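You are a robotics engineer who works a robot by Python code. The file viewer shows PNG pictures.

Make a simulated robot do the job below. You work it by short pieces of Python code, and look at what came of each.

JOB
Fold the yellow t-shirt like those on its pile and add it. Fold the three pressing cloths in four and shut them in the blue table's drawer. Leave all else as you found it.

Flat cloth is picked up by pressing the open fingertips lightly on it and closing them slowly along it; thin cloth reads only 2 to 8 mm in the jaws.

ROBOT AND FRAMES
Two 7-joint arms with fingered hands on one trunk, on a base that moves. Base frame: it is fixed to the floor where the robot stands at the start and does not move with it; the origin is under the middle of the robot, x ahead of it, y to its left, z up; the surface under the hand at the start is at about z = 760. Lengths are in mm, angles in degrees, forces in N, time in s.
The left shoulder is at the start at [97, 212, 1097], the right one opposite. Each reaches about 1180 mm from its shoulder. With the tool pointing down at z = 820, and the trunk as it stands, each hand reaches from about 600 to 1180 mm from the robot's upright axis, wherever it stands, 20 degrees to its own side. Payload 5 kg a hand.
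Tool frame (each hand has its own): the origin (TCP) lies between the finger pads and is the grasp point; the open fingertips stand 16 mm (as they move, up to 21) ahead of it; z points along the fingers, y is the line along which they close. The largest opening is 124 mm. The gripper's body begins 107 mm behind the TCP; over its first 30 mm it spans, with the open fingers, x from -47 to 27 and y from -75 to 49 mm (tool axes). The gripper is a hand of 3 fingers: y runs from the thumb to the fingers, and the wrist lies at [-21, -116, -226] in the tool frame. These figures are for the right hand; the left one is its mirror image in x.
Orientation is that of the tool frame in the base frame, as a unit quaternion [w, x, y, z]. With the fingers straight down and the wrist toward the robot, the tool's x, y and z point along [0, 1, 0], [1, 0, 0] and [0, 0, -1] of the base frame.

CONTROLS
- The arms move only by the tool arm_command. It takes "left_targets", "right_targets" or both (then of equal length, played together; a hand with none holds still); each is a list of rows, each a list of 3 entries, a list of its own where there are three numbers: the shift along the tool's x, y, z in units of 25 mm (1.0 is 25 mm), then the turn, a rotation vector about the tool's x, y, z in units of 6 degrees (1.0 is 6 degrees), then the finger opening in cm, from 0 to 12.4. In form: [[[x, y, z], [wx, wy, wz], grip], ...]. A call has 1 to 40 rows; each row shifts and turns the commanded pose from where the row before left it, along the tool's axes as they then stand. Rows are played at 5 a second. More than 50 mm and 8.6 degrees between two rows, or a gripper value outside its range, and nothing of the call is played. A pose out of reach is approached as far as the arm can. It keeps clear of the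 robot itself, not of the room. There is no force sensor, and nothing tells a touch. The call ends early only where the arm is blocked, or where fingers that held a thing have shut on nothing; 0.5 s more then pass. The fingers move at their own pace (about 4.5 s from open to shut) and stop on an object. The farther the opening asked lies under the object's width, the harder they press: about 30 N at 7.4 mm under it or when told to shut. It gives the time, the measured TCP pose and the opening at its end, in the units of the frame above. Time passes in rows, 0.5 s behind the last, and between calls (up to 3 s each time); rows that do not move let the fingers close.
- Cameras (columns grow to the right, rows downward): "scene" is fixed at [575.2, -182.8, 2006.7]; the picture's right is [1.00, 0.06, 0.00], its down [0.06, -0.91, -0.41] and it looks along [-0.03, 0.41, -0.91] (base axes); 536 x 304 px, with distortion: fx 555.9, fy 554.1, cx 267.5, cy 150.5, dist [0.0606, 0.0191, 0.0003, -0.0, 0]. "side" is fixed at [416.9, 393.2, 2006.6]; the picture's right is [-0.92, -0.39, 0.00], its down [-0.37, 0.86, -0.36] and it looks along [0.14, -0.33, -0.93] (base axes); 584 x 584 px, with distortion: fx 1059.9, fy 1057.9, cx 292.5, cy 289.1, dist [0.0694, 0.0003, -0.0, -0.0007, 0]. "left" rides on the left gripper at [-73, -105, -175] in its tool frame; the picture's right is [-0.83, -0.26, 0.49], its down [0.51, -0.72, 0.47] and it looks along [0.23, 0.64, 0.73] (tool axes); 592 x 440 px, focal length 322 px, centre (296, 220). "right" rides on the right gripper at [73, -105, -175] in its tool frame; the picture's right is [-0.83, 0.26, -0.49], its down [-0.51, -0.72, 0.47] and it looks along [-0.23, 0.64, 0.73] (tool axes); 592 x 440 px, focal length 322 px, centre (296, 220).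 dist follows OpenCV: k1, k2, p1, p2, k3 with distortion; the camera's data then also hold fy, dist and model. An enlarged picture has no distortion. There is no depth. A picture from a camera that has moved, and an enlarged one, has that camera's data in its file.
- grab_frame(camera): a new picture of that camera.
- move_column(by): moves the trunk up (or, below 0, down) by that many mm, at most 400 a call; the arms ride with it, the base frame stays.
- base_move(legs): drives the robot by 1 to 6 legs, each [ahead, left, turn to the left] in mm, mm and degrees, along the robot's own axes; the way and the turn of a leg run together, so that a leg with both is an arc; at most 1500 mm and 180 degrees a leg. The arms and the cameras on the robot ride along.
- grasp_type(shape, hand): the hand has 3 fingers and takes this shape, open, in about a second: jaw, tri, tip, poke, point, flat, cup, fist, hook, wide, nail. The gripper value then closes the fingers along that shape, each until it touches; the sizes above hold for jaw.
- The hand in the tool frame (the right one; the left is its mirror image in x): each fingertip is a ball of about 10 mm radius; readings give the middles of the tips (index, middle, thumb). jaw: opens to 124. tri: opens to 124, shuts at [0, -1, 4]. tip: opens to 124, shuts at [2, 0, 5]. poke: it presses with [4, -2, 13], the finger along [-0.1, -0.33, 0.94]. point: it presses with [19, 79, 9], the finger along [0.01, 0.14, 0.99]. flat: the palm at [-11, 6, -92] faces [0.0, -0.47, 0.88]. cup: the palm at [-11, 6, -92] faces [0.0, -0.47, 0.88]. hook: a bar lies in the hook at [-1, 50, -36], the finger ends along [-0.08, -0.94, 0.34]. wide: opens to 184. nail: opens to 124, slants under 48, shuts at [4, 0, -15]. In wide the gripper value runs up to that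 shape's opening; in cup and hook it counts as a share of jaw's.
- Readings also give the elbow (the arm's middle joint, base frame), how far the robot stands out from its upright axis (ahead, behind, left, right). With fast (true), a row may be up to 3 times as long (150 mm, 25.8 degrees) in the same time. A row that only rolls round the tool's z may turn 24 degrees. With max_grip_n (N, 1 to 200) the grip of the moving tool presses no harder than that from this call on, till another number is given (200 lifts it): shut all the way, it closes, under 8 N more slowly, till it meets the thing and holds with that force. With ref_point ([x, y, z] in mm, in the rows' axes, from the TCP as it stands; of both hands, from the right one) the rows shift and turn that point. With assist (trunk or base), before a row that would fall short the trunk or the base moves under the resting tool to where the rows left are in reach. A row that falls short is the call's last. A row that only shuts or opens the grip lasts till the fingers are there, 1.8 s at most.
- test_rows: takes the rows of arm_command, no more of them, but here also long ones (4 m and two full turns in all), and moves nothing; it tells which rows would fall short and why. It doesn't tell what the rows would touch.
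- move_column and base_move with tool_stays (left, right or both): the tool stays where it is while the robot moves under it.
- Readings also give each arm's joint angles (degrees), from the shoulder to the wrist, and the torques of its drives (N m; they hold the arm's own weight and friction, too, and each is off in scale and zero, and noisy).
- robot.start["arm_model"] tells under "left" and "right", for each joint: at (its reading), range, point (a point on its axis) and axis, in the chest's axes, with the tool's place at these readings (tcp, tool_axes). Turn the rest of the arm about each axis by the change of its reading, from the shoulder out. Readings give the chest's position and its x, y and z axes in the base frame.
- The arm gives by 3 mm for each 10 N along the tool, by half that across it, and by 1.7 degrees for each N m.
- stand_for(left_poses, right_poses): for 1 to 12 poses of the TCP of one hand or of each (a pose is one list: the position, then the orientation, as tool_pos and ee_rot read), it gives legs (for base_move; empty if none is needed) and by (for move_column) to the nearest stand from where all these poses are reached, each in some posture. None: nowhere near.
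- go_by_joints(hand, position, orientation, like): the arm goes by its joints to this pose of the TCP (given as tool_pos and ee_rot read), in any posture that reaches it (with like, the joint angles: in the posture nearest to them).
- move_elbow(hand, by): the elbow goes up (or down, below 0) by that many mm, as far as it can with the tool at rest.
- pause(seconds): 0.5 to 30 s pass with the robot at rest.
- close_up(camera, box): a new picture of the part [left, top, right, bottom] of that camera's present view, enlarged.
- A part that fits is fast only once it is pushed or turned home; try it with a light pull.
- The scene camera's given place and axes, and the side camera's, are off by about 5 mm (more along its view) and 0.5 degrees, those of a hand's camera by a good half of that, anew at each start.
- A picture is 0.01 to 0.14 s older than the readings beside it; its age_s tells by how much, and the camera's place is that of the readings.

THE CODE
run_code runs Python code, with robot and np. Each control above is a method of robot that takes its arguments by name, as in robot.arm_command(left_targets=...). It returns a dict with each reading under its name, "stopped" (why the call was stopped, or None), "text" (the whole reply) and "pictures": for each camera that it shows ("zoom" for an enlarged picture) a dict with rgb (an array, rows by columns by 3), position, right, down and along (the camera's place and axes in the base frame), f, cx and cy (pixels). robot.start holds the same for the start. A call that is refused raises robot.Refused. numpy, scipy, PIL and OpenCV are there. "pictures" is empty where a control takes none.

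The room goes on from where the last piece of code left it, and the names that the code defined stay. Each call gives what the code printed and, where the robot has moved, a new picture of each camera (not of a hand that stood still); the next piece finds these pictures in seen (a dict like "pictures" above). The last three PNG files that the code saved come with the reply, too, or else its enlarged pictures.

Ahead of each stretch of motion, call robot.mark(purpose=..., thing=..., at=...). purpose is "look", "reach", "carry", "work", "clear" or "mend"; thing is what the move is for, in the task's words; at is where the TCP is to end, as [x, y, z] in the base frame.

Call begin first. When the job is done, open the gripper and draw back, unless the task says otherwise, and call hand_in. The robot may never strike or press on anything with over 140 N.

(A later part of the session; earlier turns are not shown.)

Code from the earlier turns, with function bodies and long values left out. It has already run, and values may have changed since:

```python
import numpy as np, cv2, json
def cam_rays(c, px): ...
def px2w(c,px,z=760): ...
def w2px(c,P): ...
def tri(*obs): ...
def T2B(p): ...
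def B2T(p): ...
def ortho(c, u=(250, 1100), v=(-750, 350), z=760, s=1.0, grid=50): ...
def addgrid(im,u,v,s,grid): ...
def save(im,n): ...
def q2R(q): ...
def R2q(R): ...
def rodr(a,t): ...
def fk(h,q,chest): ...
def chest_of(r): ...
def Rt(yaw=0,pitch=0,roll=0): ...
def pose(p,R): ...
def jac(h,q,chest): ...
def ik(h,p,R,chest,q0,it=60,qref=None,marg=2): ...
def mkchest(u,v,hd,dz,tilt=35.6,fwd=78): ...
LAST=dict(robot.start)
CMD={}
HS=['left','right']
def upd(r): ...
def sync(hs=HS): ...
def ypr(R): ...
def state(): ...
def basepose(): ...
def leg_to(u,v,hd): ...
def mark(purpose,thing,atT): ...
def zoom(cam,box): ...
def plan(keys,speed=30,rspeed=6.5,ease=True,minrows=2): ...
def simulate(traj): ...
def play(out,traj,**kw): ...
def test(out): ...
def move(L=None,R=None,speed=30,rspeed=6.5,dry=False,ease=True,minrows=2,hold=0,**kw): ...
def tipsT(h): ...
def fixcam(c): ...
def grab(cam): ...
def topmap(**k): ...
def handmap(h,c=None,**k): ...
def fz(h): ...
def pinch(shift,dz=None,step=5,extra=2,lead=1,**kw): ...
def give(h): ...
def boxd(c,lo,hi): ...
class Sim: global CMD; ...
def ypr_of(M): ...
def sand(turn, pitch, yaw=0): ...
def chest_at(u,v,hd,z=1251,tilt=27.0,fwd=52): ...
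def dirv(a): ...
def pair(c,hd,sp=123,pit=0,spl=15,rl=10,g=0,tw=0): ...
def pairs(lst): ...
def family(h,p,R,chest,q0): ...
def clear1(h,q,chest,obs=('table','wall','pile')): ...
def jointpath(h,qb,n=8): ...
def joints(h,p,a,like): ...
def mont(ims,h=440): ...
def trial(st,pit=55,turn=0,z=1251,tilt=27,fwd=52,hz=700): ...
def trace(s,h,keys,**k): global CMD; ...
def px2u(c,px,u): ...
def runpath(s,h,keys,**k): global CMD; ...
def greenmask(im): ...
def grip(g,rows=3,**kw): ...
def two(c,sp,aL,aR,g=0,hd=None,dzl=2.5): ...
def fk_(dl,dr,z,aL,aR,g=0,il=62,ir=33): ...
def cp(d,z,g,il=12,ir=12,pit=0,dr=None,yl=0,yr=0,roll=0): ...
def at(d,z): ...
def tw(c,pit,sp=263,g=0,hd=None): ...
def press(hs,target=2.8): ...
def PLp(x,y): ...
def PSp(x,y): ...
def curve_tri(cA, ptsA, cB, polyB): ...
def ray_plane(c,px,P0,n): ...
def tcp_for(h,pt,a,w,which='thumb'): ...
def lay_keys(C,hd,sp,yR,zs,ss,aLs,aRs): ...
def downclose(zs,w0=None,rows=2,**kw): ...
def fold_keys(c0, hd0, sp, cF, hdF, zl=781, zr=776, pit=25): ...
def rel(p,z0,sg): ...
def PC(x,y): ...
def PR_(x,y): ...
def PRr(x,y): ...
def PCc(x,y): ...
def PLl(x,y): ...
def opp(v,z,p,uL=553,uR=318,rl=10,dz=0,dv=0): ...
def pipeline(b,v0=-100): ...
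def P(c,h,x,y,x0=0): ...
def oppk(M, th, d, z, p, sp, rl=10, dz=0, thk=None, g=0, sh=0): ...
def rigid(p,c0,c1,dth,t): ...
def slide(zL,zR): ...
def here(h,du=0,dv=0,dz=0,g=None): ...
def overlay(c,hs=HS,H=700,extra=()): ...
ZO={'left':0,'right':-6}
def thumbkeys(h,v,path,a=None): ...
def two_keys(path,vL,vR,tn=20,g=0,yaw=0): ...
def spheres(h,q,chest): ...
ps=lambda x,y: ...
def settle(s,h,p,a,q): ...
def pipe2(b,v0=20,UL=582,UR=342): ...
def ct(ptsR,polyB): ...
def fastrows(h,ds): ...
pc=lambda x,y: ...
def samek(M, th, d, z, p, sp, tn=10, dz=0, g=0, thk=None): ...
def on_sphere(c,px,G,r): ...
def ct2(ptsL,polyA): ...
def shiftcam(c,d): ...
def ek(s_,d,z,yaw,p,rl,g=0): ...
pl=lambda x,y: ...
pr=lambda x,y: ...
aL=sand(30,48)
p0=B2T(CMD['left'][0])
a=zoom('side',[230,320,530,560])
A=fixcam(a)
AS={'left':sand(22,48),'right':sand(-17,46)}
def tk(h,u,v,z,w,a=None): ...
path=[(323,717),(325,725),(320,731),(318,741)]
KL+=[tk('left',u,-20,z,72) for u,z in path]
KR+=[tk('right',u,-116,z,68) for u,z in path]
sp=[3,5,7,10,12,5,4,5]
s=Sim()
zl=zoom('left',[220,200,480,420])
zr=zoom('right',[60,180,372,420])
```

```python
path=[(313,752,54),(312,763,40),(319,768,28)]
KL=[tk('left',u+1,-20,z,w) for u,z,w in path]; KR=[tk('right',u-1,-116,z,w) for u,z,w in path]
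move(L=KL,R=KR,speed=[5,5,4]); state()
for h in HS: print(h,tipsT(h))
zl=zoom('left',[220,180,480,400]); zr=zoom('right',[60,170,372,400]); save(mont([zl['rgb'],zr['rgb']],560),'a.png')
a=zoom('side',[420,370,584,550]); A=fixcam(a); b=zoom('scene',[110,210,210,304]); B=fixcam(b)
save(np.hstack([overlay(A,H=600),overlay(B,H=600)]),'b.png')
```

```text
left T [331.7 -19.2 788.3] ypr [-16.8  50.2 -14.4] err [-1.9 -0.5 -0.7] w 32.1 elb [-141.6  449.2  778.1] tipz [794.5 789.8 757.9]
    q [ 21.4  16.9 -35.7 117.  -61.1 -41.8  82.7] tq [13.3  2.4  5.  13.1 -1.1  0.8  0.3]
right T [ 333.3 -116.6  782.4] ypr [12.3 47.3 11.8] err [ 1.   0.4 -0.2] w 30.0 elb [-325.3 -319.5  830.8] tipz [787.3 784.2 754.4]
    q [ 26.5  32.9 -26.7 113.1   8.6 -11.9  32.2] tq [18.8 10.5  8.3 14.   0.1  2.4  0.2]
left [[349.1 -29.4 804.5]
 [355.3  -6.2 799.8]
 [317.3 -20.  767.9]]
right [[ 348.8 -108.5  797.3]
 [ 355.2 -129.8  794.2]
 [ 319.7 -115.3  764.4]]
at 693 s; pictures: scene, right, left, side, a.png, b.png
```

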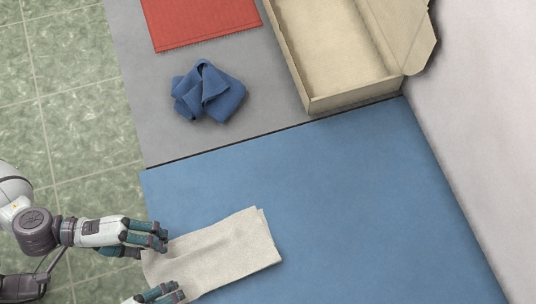

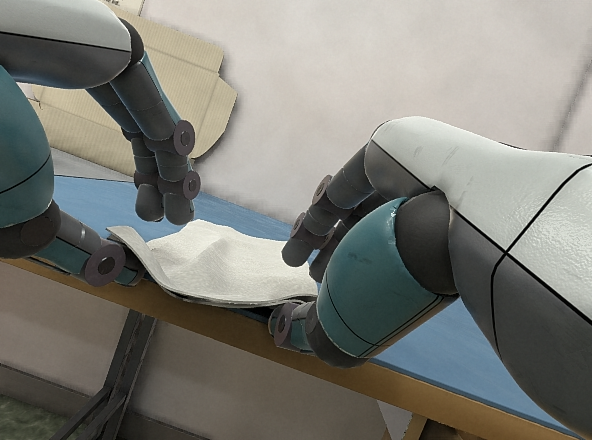

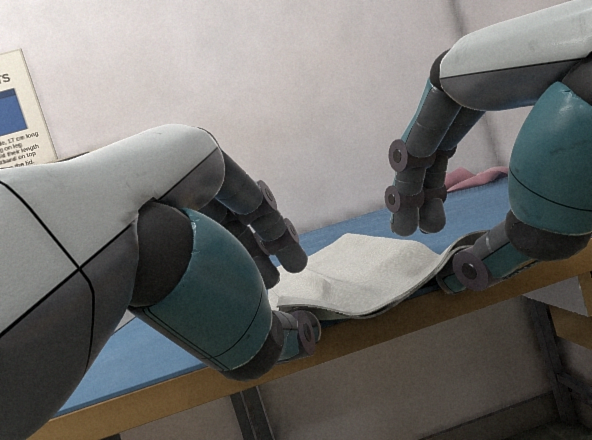

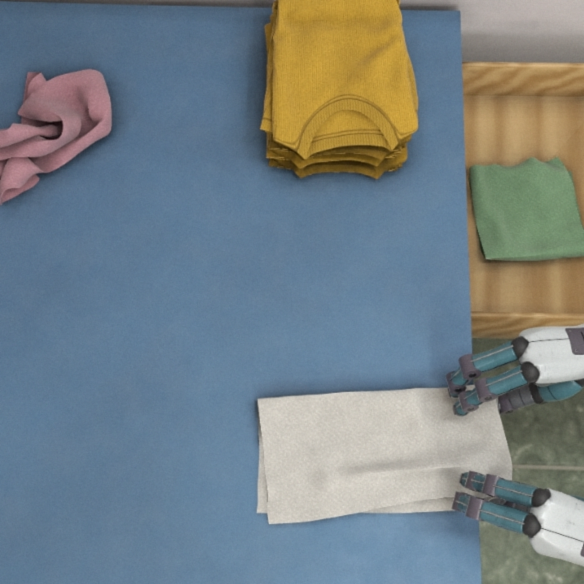

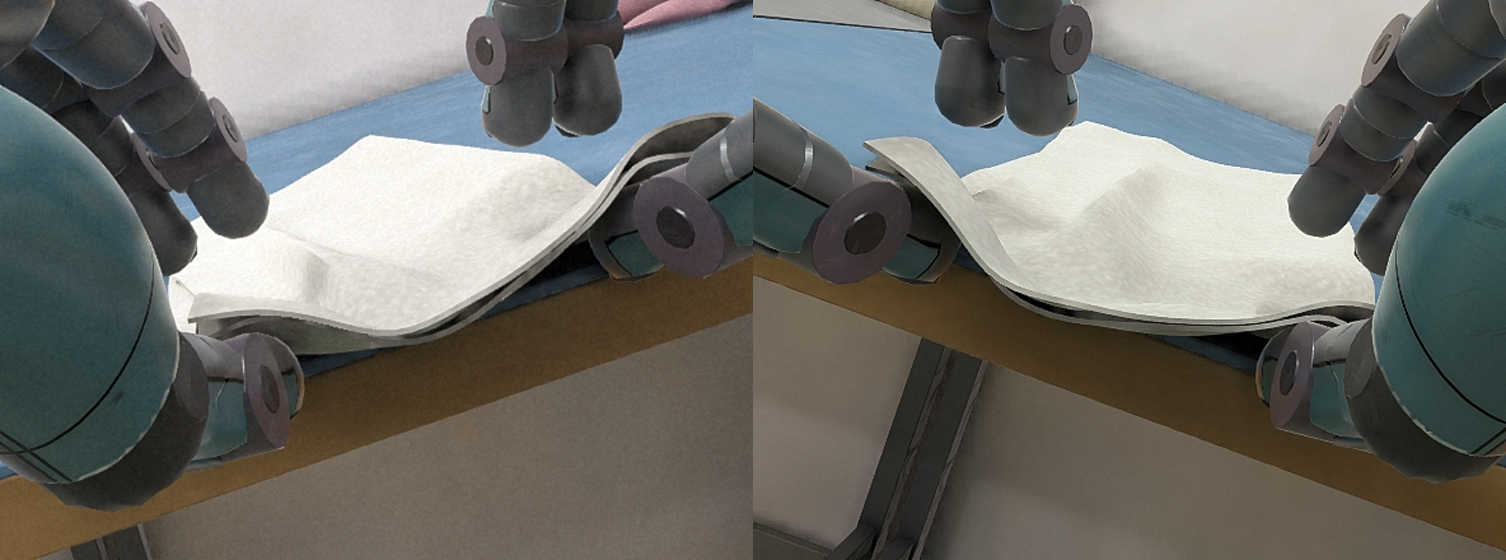

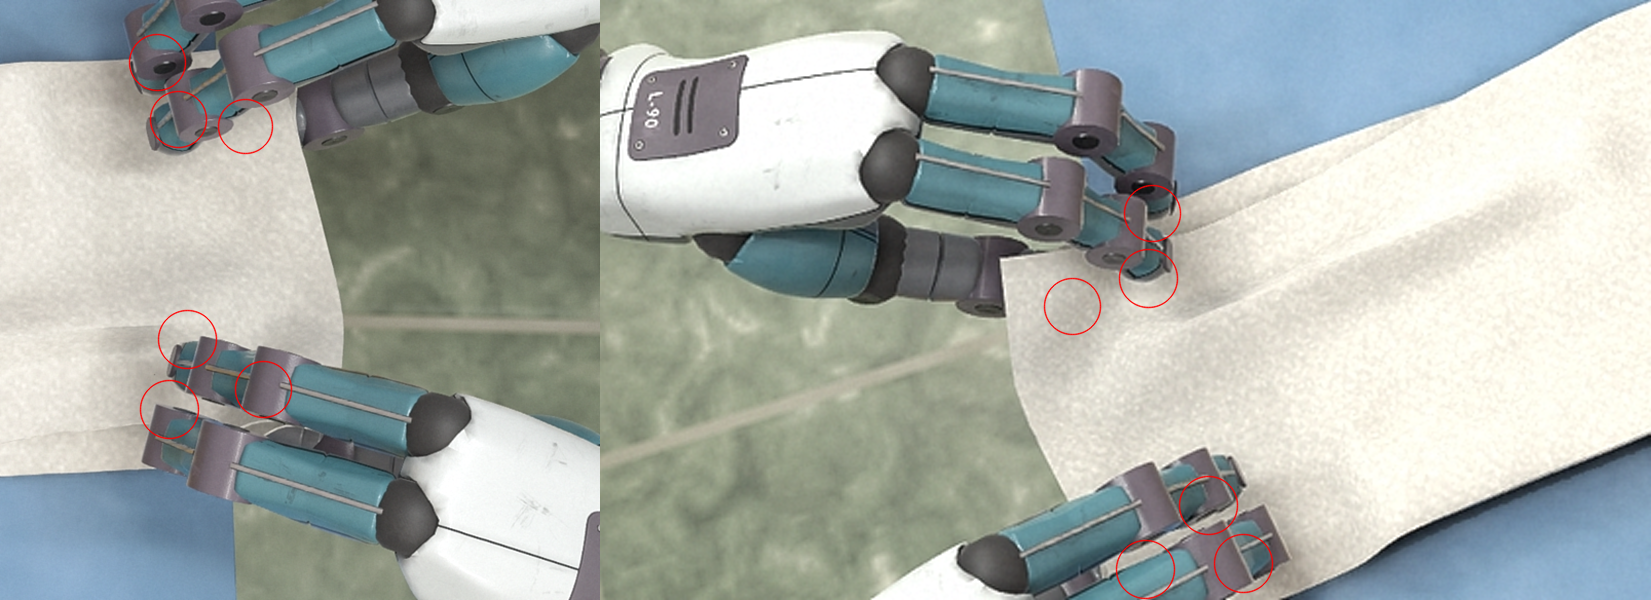

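```python
move(L=[tk('left',320,-25,770,0)],R=[tk('right',318,-116,770,0)],speed=3.5,hold=2,max_grip_n=15); state()
for h in HS: print(h,np.array(LAST[h+'_fingertips']))
zl=zoom('left',[220,200,480,400]); zr=zoom('right',[60,180,372,400]); save(mont([zl['rgb'],zr['rgb']],520),'a.png')
a=zoom('side',[230,320,530,560]); A=fixcam(a); save(ortho(A,(270,650),(-200,80),763,2.5,20),'b.png')
```

```text
left T [322.8 -23.5 780.3] ypr [-16.8  50.2 -14.4] err [-1.5  0.2 -0.3] w 0.0 elb [-148.2  446.5  777.9] tipz [771.7 765.6 757.1]
    q [ 20.7  16.5 -36.4 116.2 -63.5 -41.7  84.4] tq [13.   1.9  4.7 12.8 -0.7  0.5  0.1]
right T [ 324.3 -116.   774.8] ypr [12.3 47.4 11.7] err [1.7 1.  0.3] w 0.0 elb [-334.9 -316.6  830.9] tipz [765.8 759.8 752.4]
    q [ 25.1  32.8 -26.3 113.1   8.2 -10.8  31.9] tq [17.8 11.9  8.  14.   0.2  2.   0.2]
left [[ -8.4   4.5   6.5]
 [ 14.7   2.7   4.9]
 [  0.1 -13.9   4.6]]
right [[  9.1   4.7   6.4]
 [-14.9   3.2   6.4]
 [ -0.3 -12.1   5.5]]
at 696 s; pictures: scene, right, left, side, a.png, b.png
```

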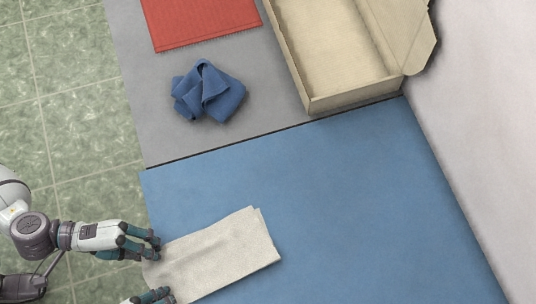

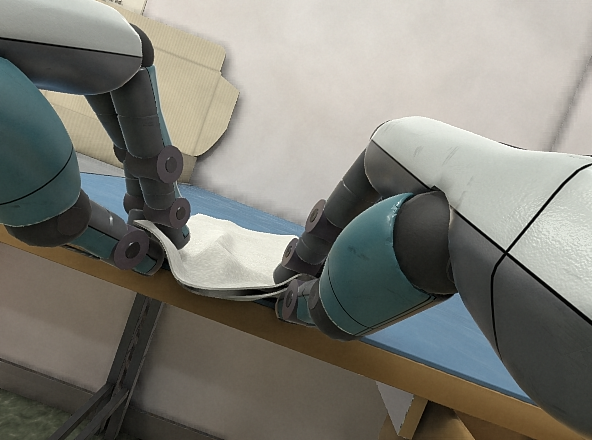

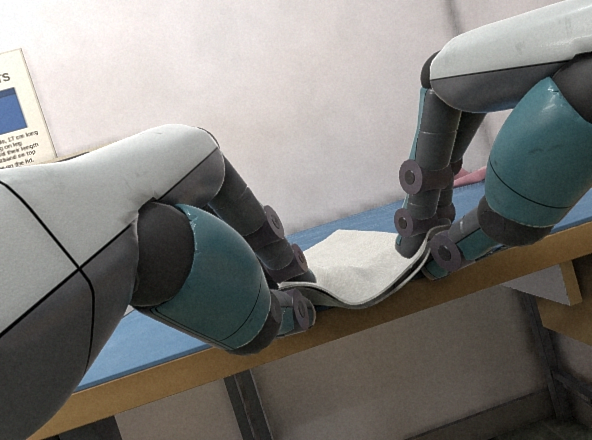

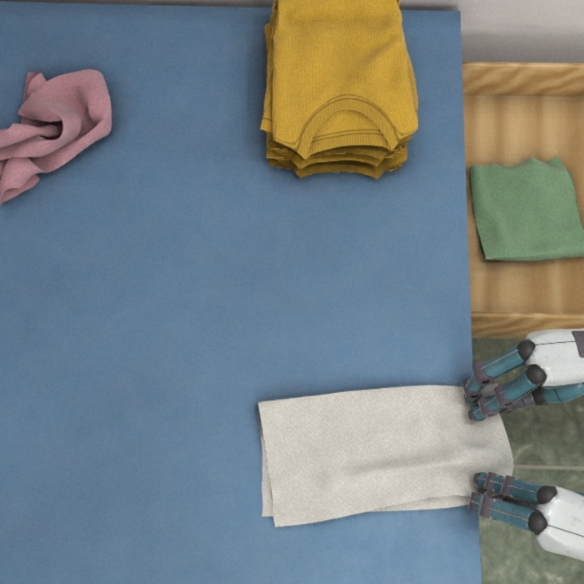

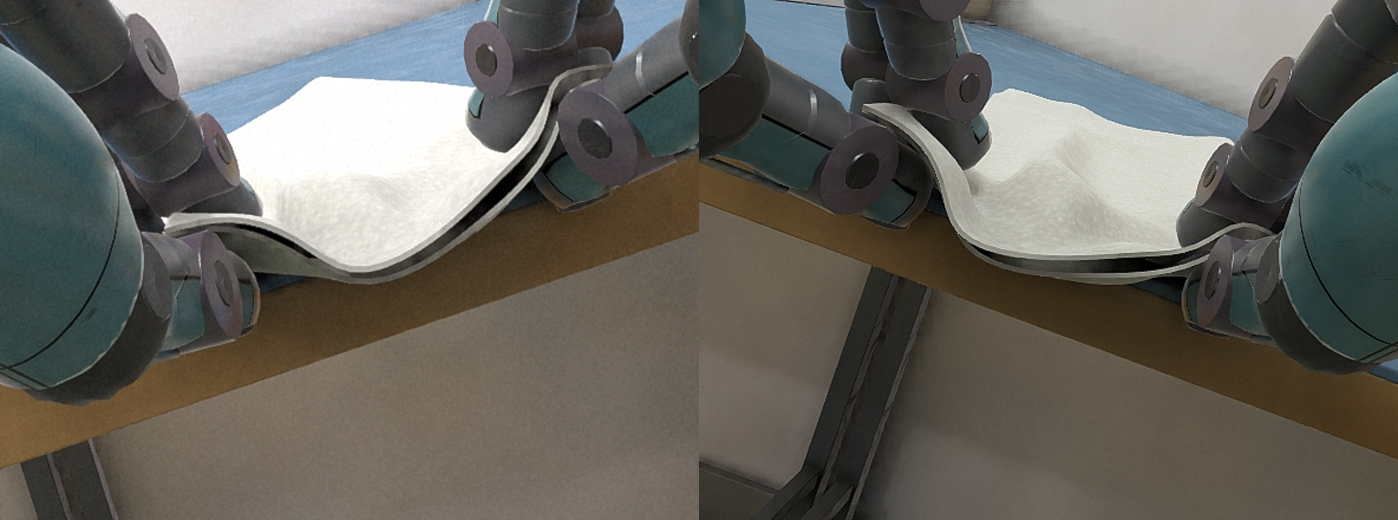

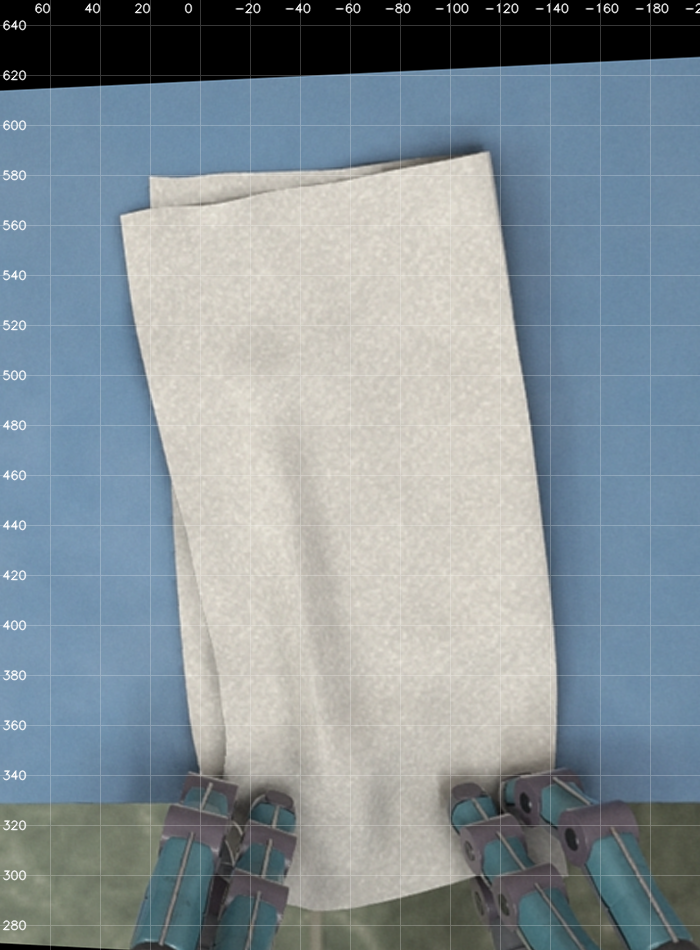

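```python
def fold2keys(pL0,pR0,pL1,pR1,yaw,tnL=22,tnR=19):
    KL=[];KR=[]
    for f,z,p in [(0.055,812,41),(0.205,850,27),(0.48,866,6),(0.75,848,-14),(0.925,816,-26),(1,795,-30)]:
        KL.append((list(np.array(pL0)+(np.array(pL1)-pL0)*f)+[z],sand(tnL,p,yaw*min(1,2*f)),0))
        KR.append((list(np.array(pR0)+(np.array(pR1)-pR0)*f)+[z-6],sand(-tnR,p,yaw*min(1,2*f)),0))
    return KL,KR
KL,KR=fold2keys((323,-22),(323,-118),(555,8),(564,-93),5)
s=Sim(); s.move(L=KL,R=KR,name='fold2',speed=22)
mark('work','white pressing cloth',KL[-1][0])
move(L=KL,R=KR,speed=22); state()
zl=zoom('left',[220,180,540,440]); zr=zoom('right',[52,180,372,440]); save(mont([zl['rgb'],zr['rgb']],520),'a.png')
a=zoom('side',[220,350,440,570]); A=fixcam(a); b=zoom('scene',[180,180,330,304]); B=fixcam(b)
save(np.hstack([ortho(A,(400,640),(-170,70),765,3,20),ortho(B,(400,640),(-170,70),765,3,20)]),'b.png')
```

```text
fold2 17 rows | l-table:57(mcp,0), r-table:57(hand,16), L-R:36(cam/cam,0)
     left err 0.2 lim (np.float64(19.0), 6) q [ 65.   9. -13.  76.  26. -95.  47.] elb [167. 298. 894.]
     right err 0.1 lim (np.float64(27.0), 4) q [ 92.   6. -56.  39.  66. -79.  13.] elb [ 135. -225. 1061.]
left T [553.2   8.1 793.5] ypr [ 16.5 -32.2 -19. ] err [-1.8  0.1 -1.5] w 0.0 elb [178.9 330.4 903.1] tipz [778.8 773.4 786.2]
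    q [ 66.7  13.2 -19.4  76.   32.3 -92.6  51.8] tq [46.3  6.   9.3 11.8  0.2  0.9  0.1]
right T [565.6 -92.3 789.1] ypr [ -4.7 -31.5  16.3] err [1.6 0.7 0.1] w 0.0 elb [ 137.2 -220.4 1060.1] tipz [774.1 768.1 780.6]
    q [ 92.2   5.7 -54.5  38.1  64.6 -79.7  12.2] tq [55.3 -2.5  7.4  9.1  0.7  0.7  0.1]
at 700 s; pictures: scene, right, left, side, a.png, b.png
```

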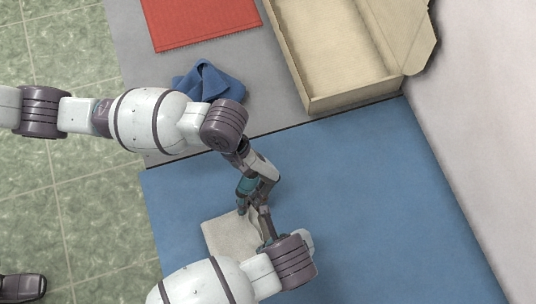

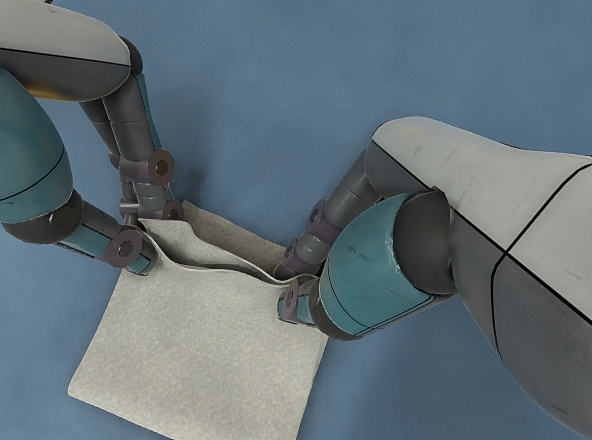

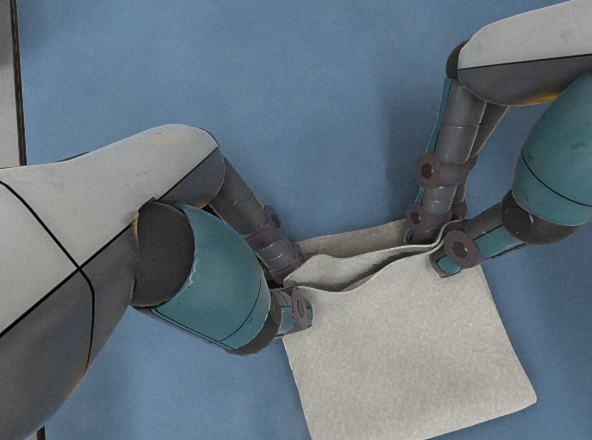

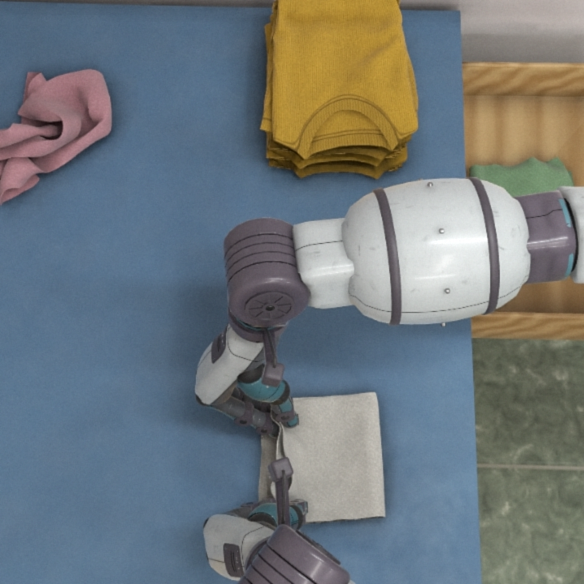

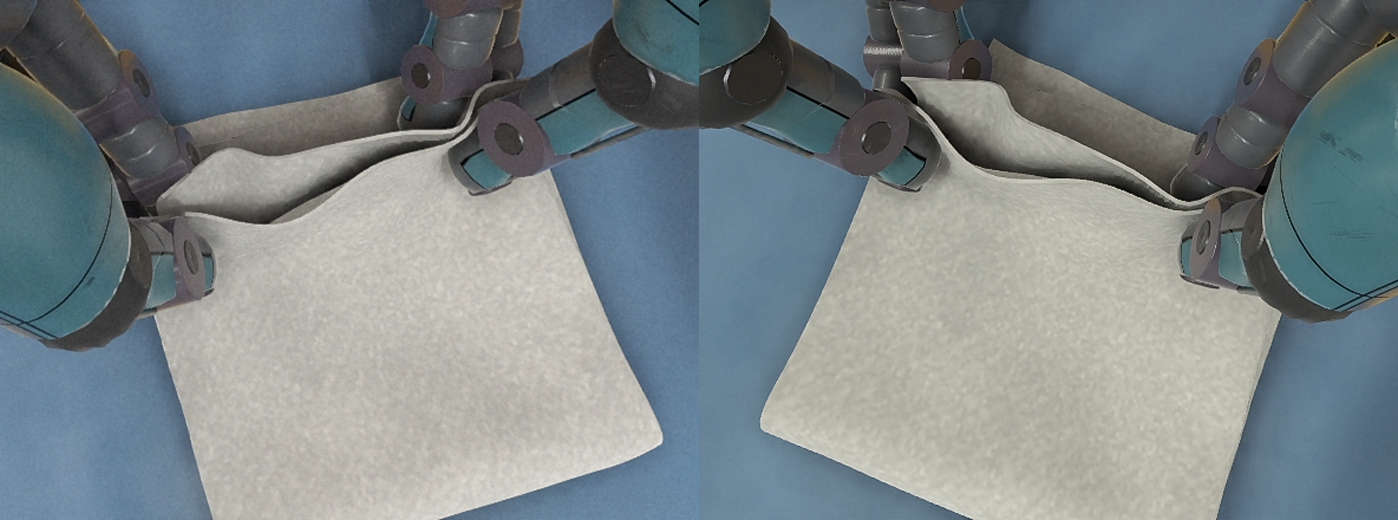

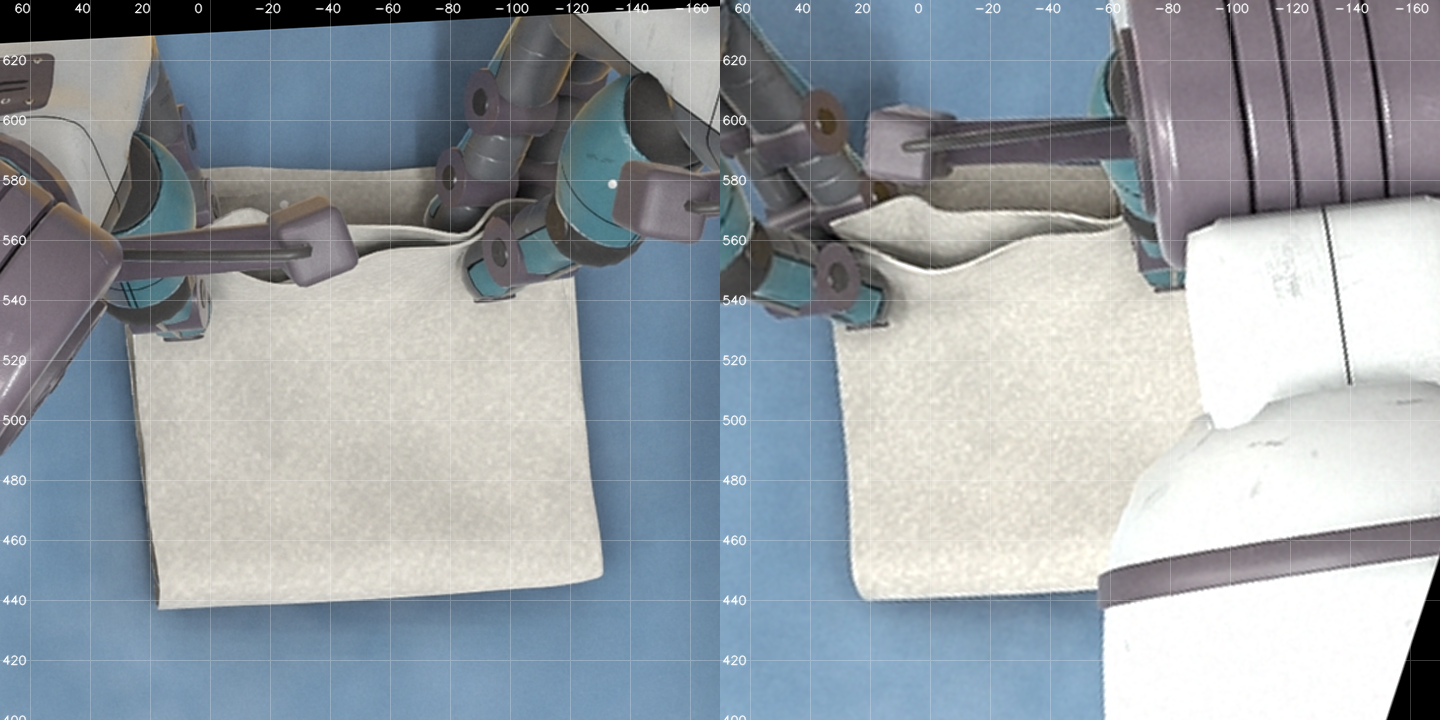

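```python
def rel2(pL1,pR1,yaw,tnL=22,tnR=19):
    e=np.array([np.cos(np.radians(yaw)),np.sin(np.radians(yaw))])
    return ([(list(pL1+e*d)+[z],sand(tnL,p,yaw),30) for d,z,p in [(3,802,-29),(35,807,-18)]],[(list(pR1+e*d)+[z-6],sand(-tnR,p,yaw),30) for d,z,p in [(3,802,-29),(35,807,-18)]])
R1L,R1R=rel2(np.array([555,8.]),np.array([564,-93.]),5)
mark('clear','white pressing cloth',R1L[-1][0])
move(L=R1L,R=R1R,speed=[1.5,11]); state()
a=zoom('side',[220,350,440,570]); A=fixcam(a); zl=zoom('left',[220,200,520,440]); zr=zoom('right',[72,200,372,440]); save(mont([ortho(A,(410,630),(-160,60),766,3,20),zl['rgb'],zr['rgb']],500),'a.png')
```

```text
left T [588.7  11.6 806.3] ypr [ 12.2 -19.6 -21. ] err [-1.2  0.5 -0.7] w 30.9 elb [177.  341.9 901. ] tipz [787.4 778.  801.2]
    q [ 66.1  14.6 -21.   79.   26.7 -84.5  50.6] tq [44.8  4.9 10.2 11.2 -0.1  1.2  0.1]
right T [600.5 -88.9 801.4] ypr [ -0.8 -19.1  18. ] err [1.6 1.  0.4] w 29.4 elb [ 123.2 -239.6 1045.1] tipz [782.3 774.9 795.9]
    q [ 90.    8.2 -52.5  45.   62.4 -70.5  11.8] tq [54.6 -2.1  9.7  9.3  0.8  1.2  0. ]
at 703 s; pictures: scene, right, left, side, a.png
```

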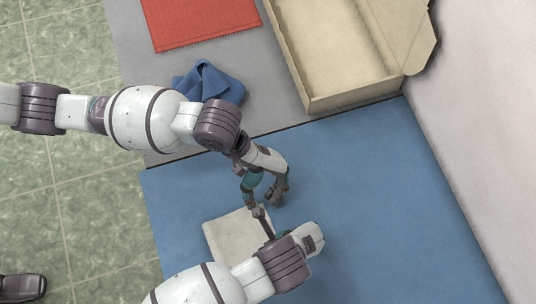

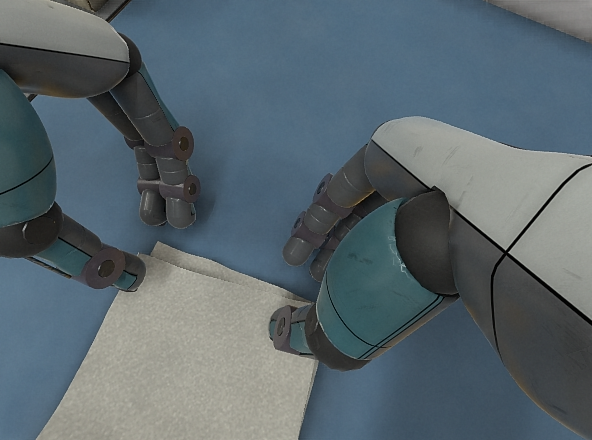

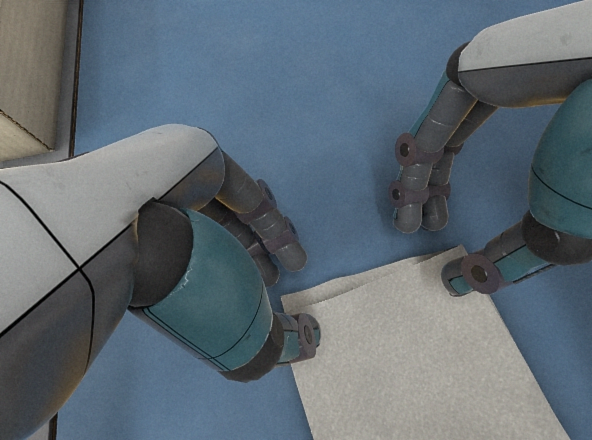

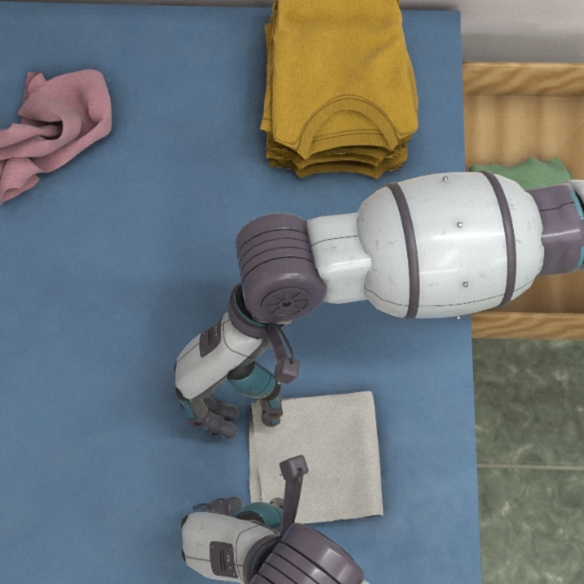

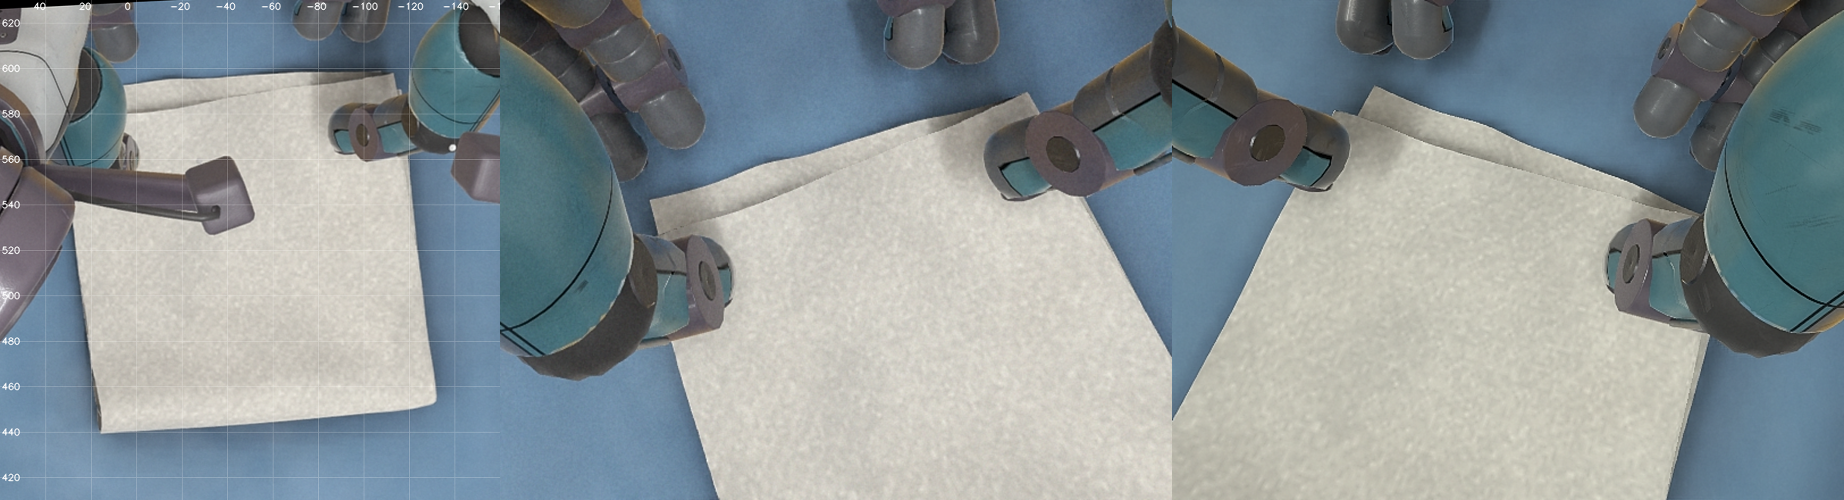

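```python
import inspect
state()
```

```text
left T [588.7  11.6 806.3] ypr [ 12.2 -19.6 -21. ] err [-1.2  0.5 -0.7] w 30.9 elb [177.  341.9 901. ] tipz [787.4 778.  801.2]
    q [ 66.1  14.6 -21.   79.   26.7 -84.5  50.6] tq [44.8  4.9 10.2 11.2 -0.1  1.2  0.1]
right T [600.5 -88.9 801.4] ypr [ -0.8 -19.1  18. ] err [1.6 1.  0.4] w 29.4 elb [ 123.2 -239.6 1045.1] tipz [782.3 774.9 795.9]
    q [ 90.    8.2 -52.5  45.   62.4 -70.5  11.8] tq [54.6 -2.1  9.7  9.3  0.8  1.2  0. ]
at 703 s; pictures: none, as the robot has not moved
```

```python
S=grab('side');A=grab('scene')
save(mont([S['rgb'],A['rgb']],700),'a.png')
im=topmap(u=(250,700),v=(-300,200),z=770,s=1.6)
if im is not None: save(im,'b.png')
```

```text
at 703 s; pictures: a.png, b.png
```

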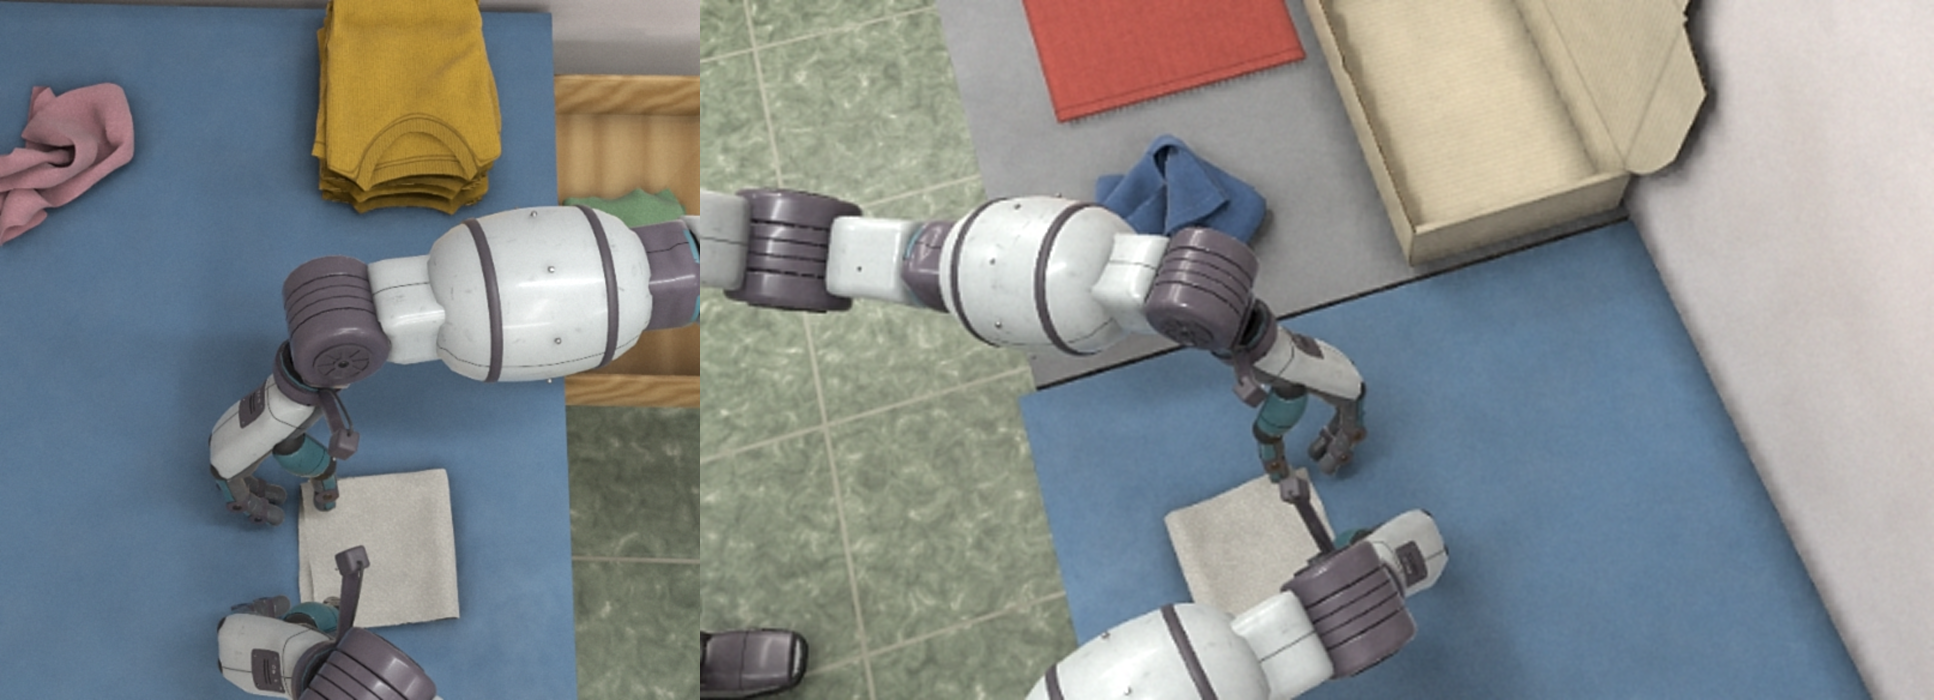

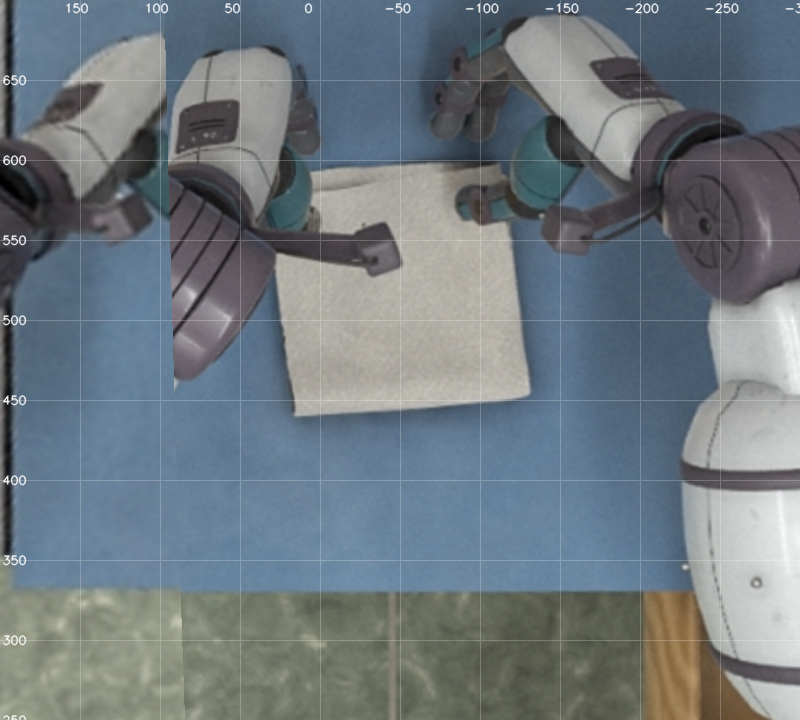

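```python
mark('reach','white pressing cloth',[526,-58,786])
L=[([580,-5,845],sand(12,-8,-12),40),([532,-48,820],(-40,0,-3),60),([526,-58,787],(-45,0,-3),60)]
R=[([560,-135,860],sand(-18,-5),40),([420,-170,865],sand(-15,20),50),([330,-160,845],sand(-12,35),56)]
move(L,R,dry=True)
```

```text
sim left 14 rows maxerr 0.3 elbow min [180.6 341.8 906.1] end [180.6 368.2 906.6] q [ 66.7  18.9 -37.   85.2  36.3 -70.3   7.2]
 sim right 14 rows maxerr 0.0 elbow min [-285.9 -439.4  905.9] end [-285.9 -418.   905.9] q [ 37.8  45.8 -33.2 122.    9.7 -32.7  46.4]
every row is in reach
left fingertips at the last pose, as now bent (base frame): [[528.0, 122.0, 781.0], [538.0, 144.0, 780.0], [485.0, 151.0, 783.0]]
right fingertips at the last pose, as now bent (base frame): [[383.0, -8.0, 856.0], [394.0, -29.0, 852.0], [349.0, -31.0, 827.0]]
at 703 s; pictures: scene, side
```

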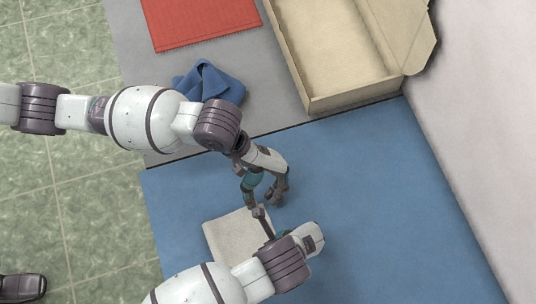

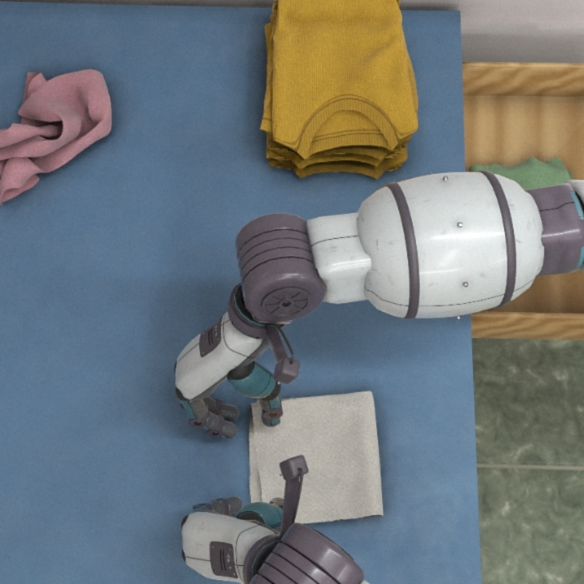

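```python
move(L,R)
press(['left'],2.2)
state()
S=grab('side'); save(mont([overlay(S,H=600),grab('right')['rgb']],600),'a.png')
```

```text
give {'left': -1.0}
  give {'left': 0.4}
  give {'left': 2.1}
left T [525.  -58.1 782.3] ypr [-44.6   0.3  -2.8] err [-1.  -0.1  2.1] w 60.0 elb [176.4 367.7 903.9] tipz [767.6 767.5 768.7]
    q [ 66.   18.6 -36.7  85.1  35.3 -69.7   7.2] tq [37.7  3.8 11.2  8.5 -0.2  0.7  0.1]
right T [ 330.8 -158.8  845.8] ypr [ 6.9 35.6  9.9] err [0.8 1.2 0.8] w 53.4 elb [-284.4 -417.3  907. ] tipz [854.7 851.8 810.7]
    q [ 38.   45.7 -33.6 121.8   9.4 -32.7  46.9] tq [22.7 15.8 11.9 10.9 -0.3  2.   0.2]
at 707 s; pictures: scene, right, left, side, a.png
```

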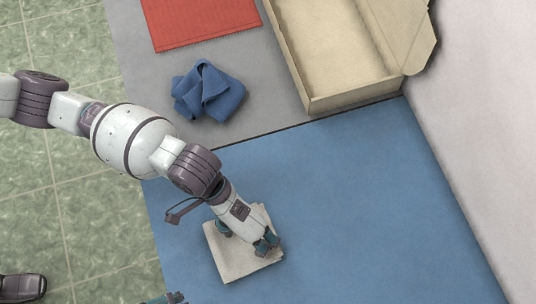

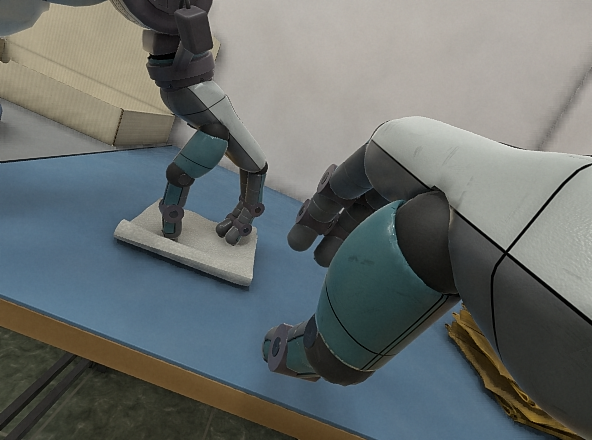

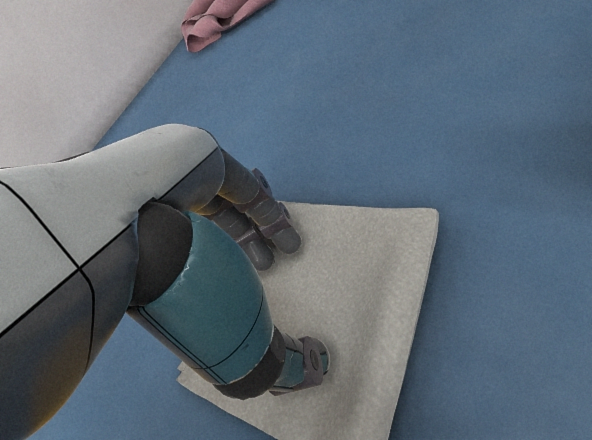

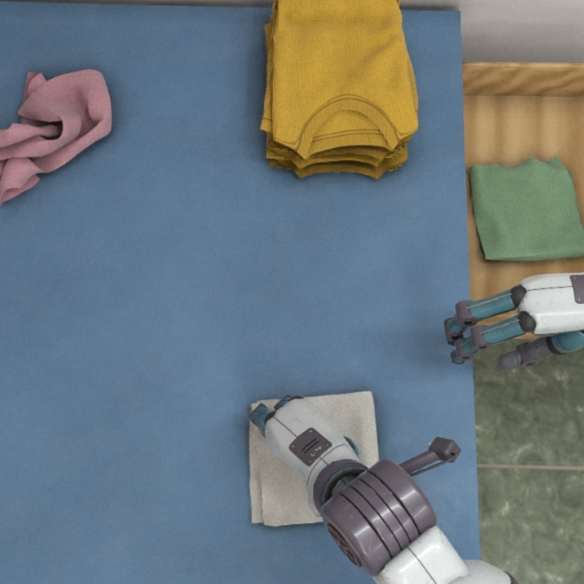

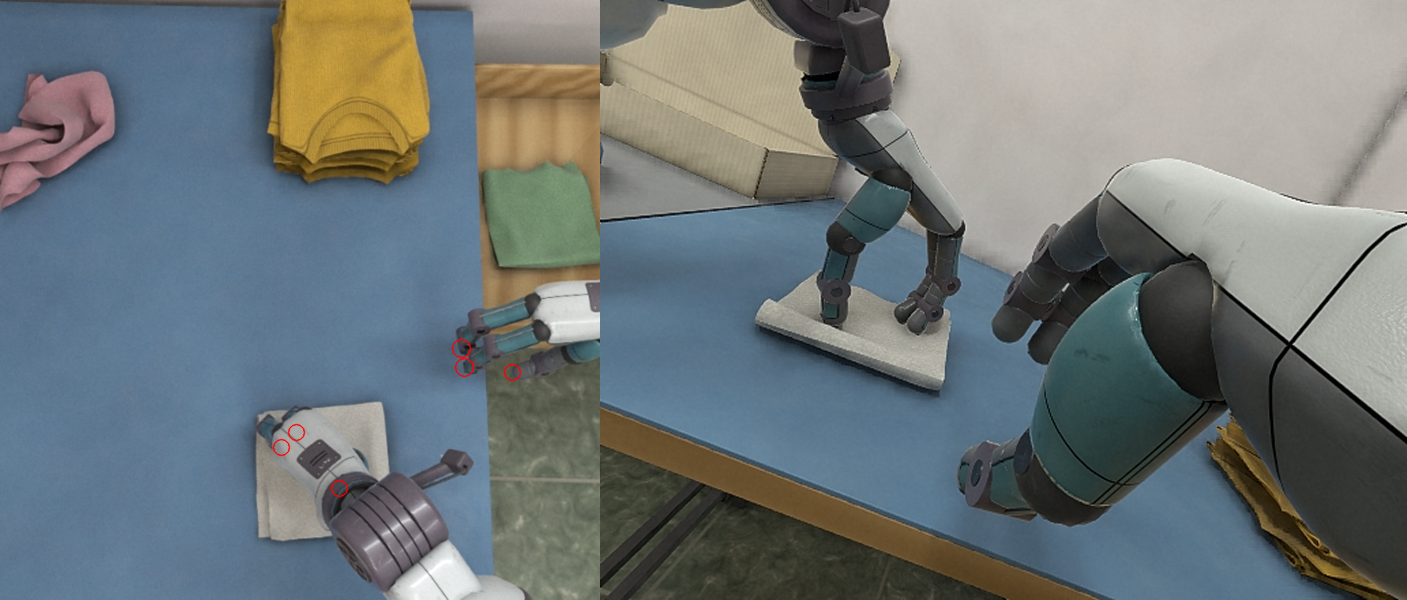

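```python
mark('work','white pressing cloth',[378,-58,780])
p0,a0,g0=here('left')
L=[(list(np.array(p0)+[-74,0,0]),(a0[0]-2,a0[1],a0[2]),g0),(list(np.array(p0)+[-149,0,0]),(a0[0]-4.5,a0[1],a0[2]),g0)]
R=[([285,-125,805],sand(-8,45),56),([262,-62,762],sand(-4,50),56)]
move(L,R,speed=18)
state()
S=grab('side'); save(mont([overlay(S,H=600),grab('right')['rgb']],600),'a.png')
save(topmap(u=(200,600),v=(-300,200),z=770,s=1.6),'b.png')
```

```text
left T [376.3 -58.7 781.9] ypr [-49.5   0.6  -2.8] err [-0.7 -0.7  1.7] w 60.3 elb [118.4 416.6 861.9] tipz [767.4 766.6 768.1]
    q [ 55.9  22.7 -39.6 106.7  31.4 -75.4  14.6] tq [30.2  5.1 10.6  8.3  0.   0.4  0.1]
right T [263.  -60.9 762.2] ypr [ 3.3 50.4  2.5] err [1.  1.1 0.2] w 53.7 elb [-417.7 -178.3  794.1] tipz [777.9 778.2 720.4]
    q [ 10.2  18.3 -21.8 120.1 -27.9 -12.6  40.1] tq [ 8.3  3.7  1.6 16.1  0.2  1.8  0.2]
at 710 s; pictures: scene, right, left, side, a.png, b.png
```

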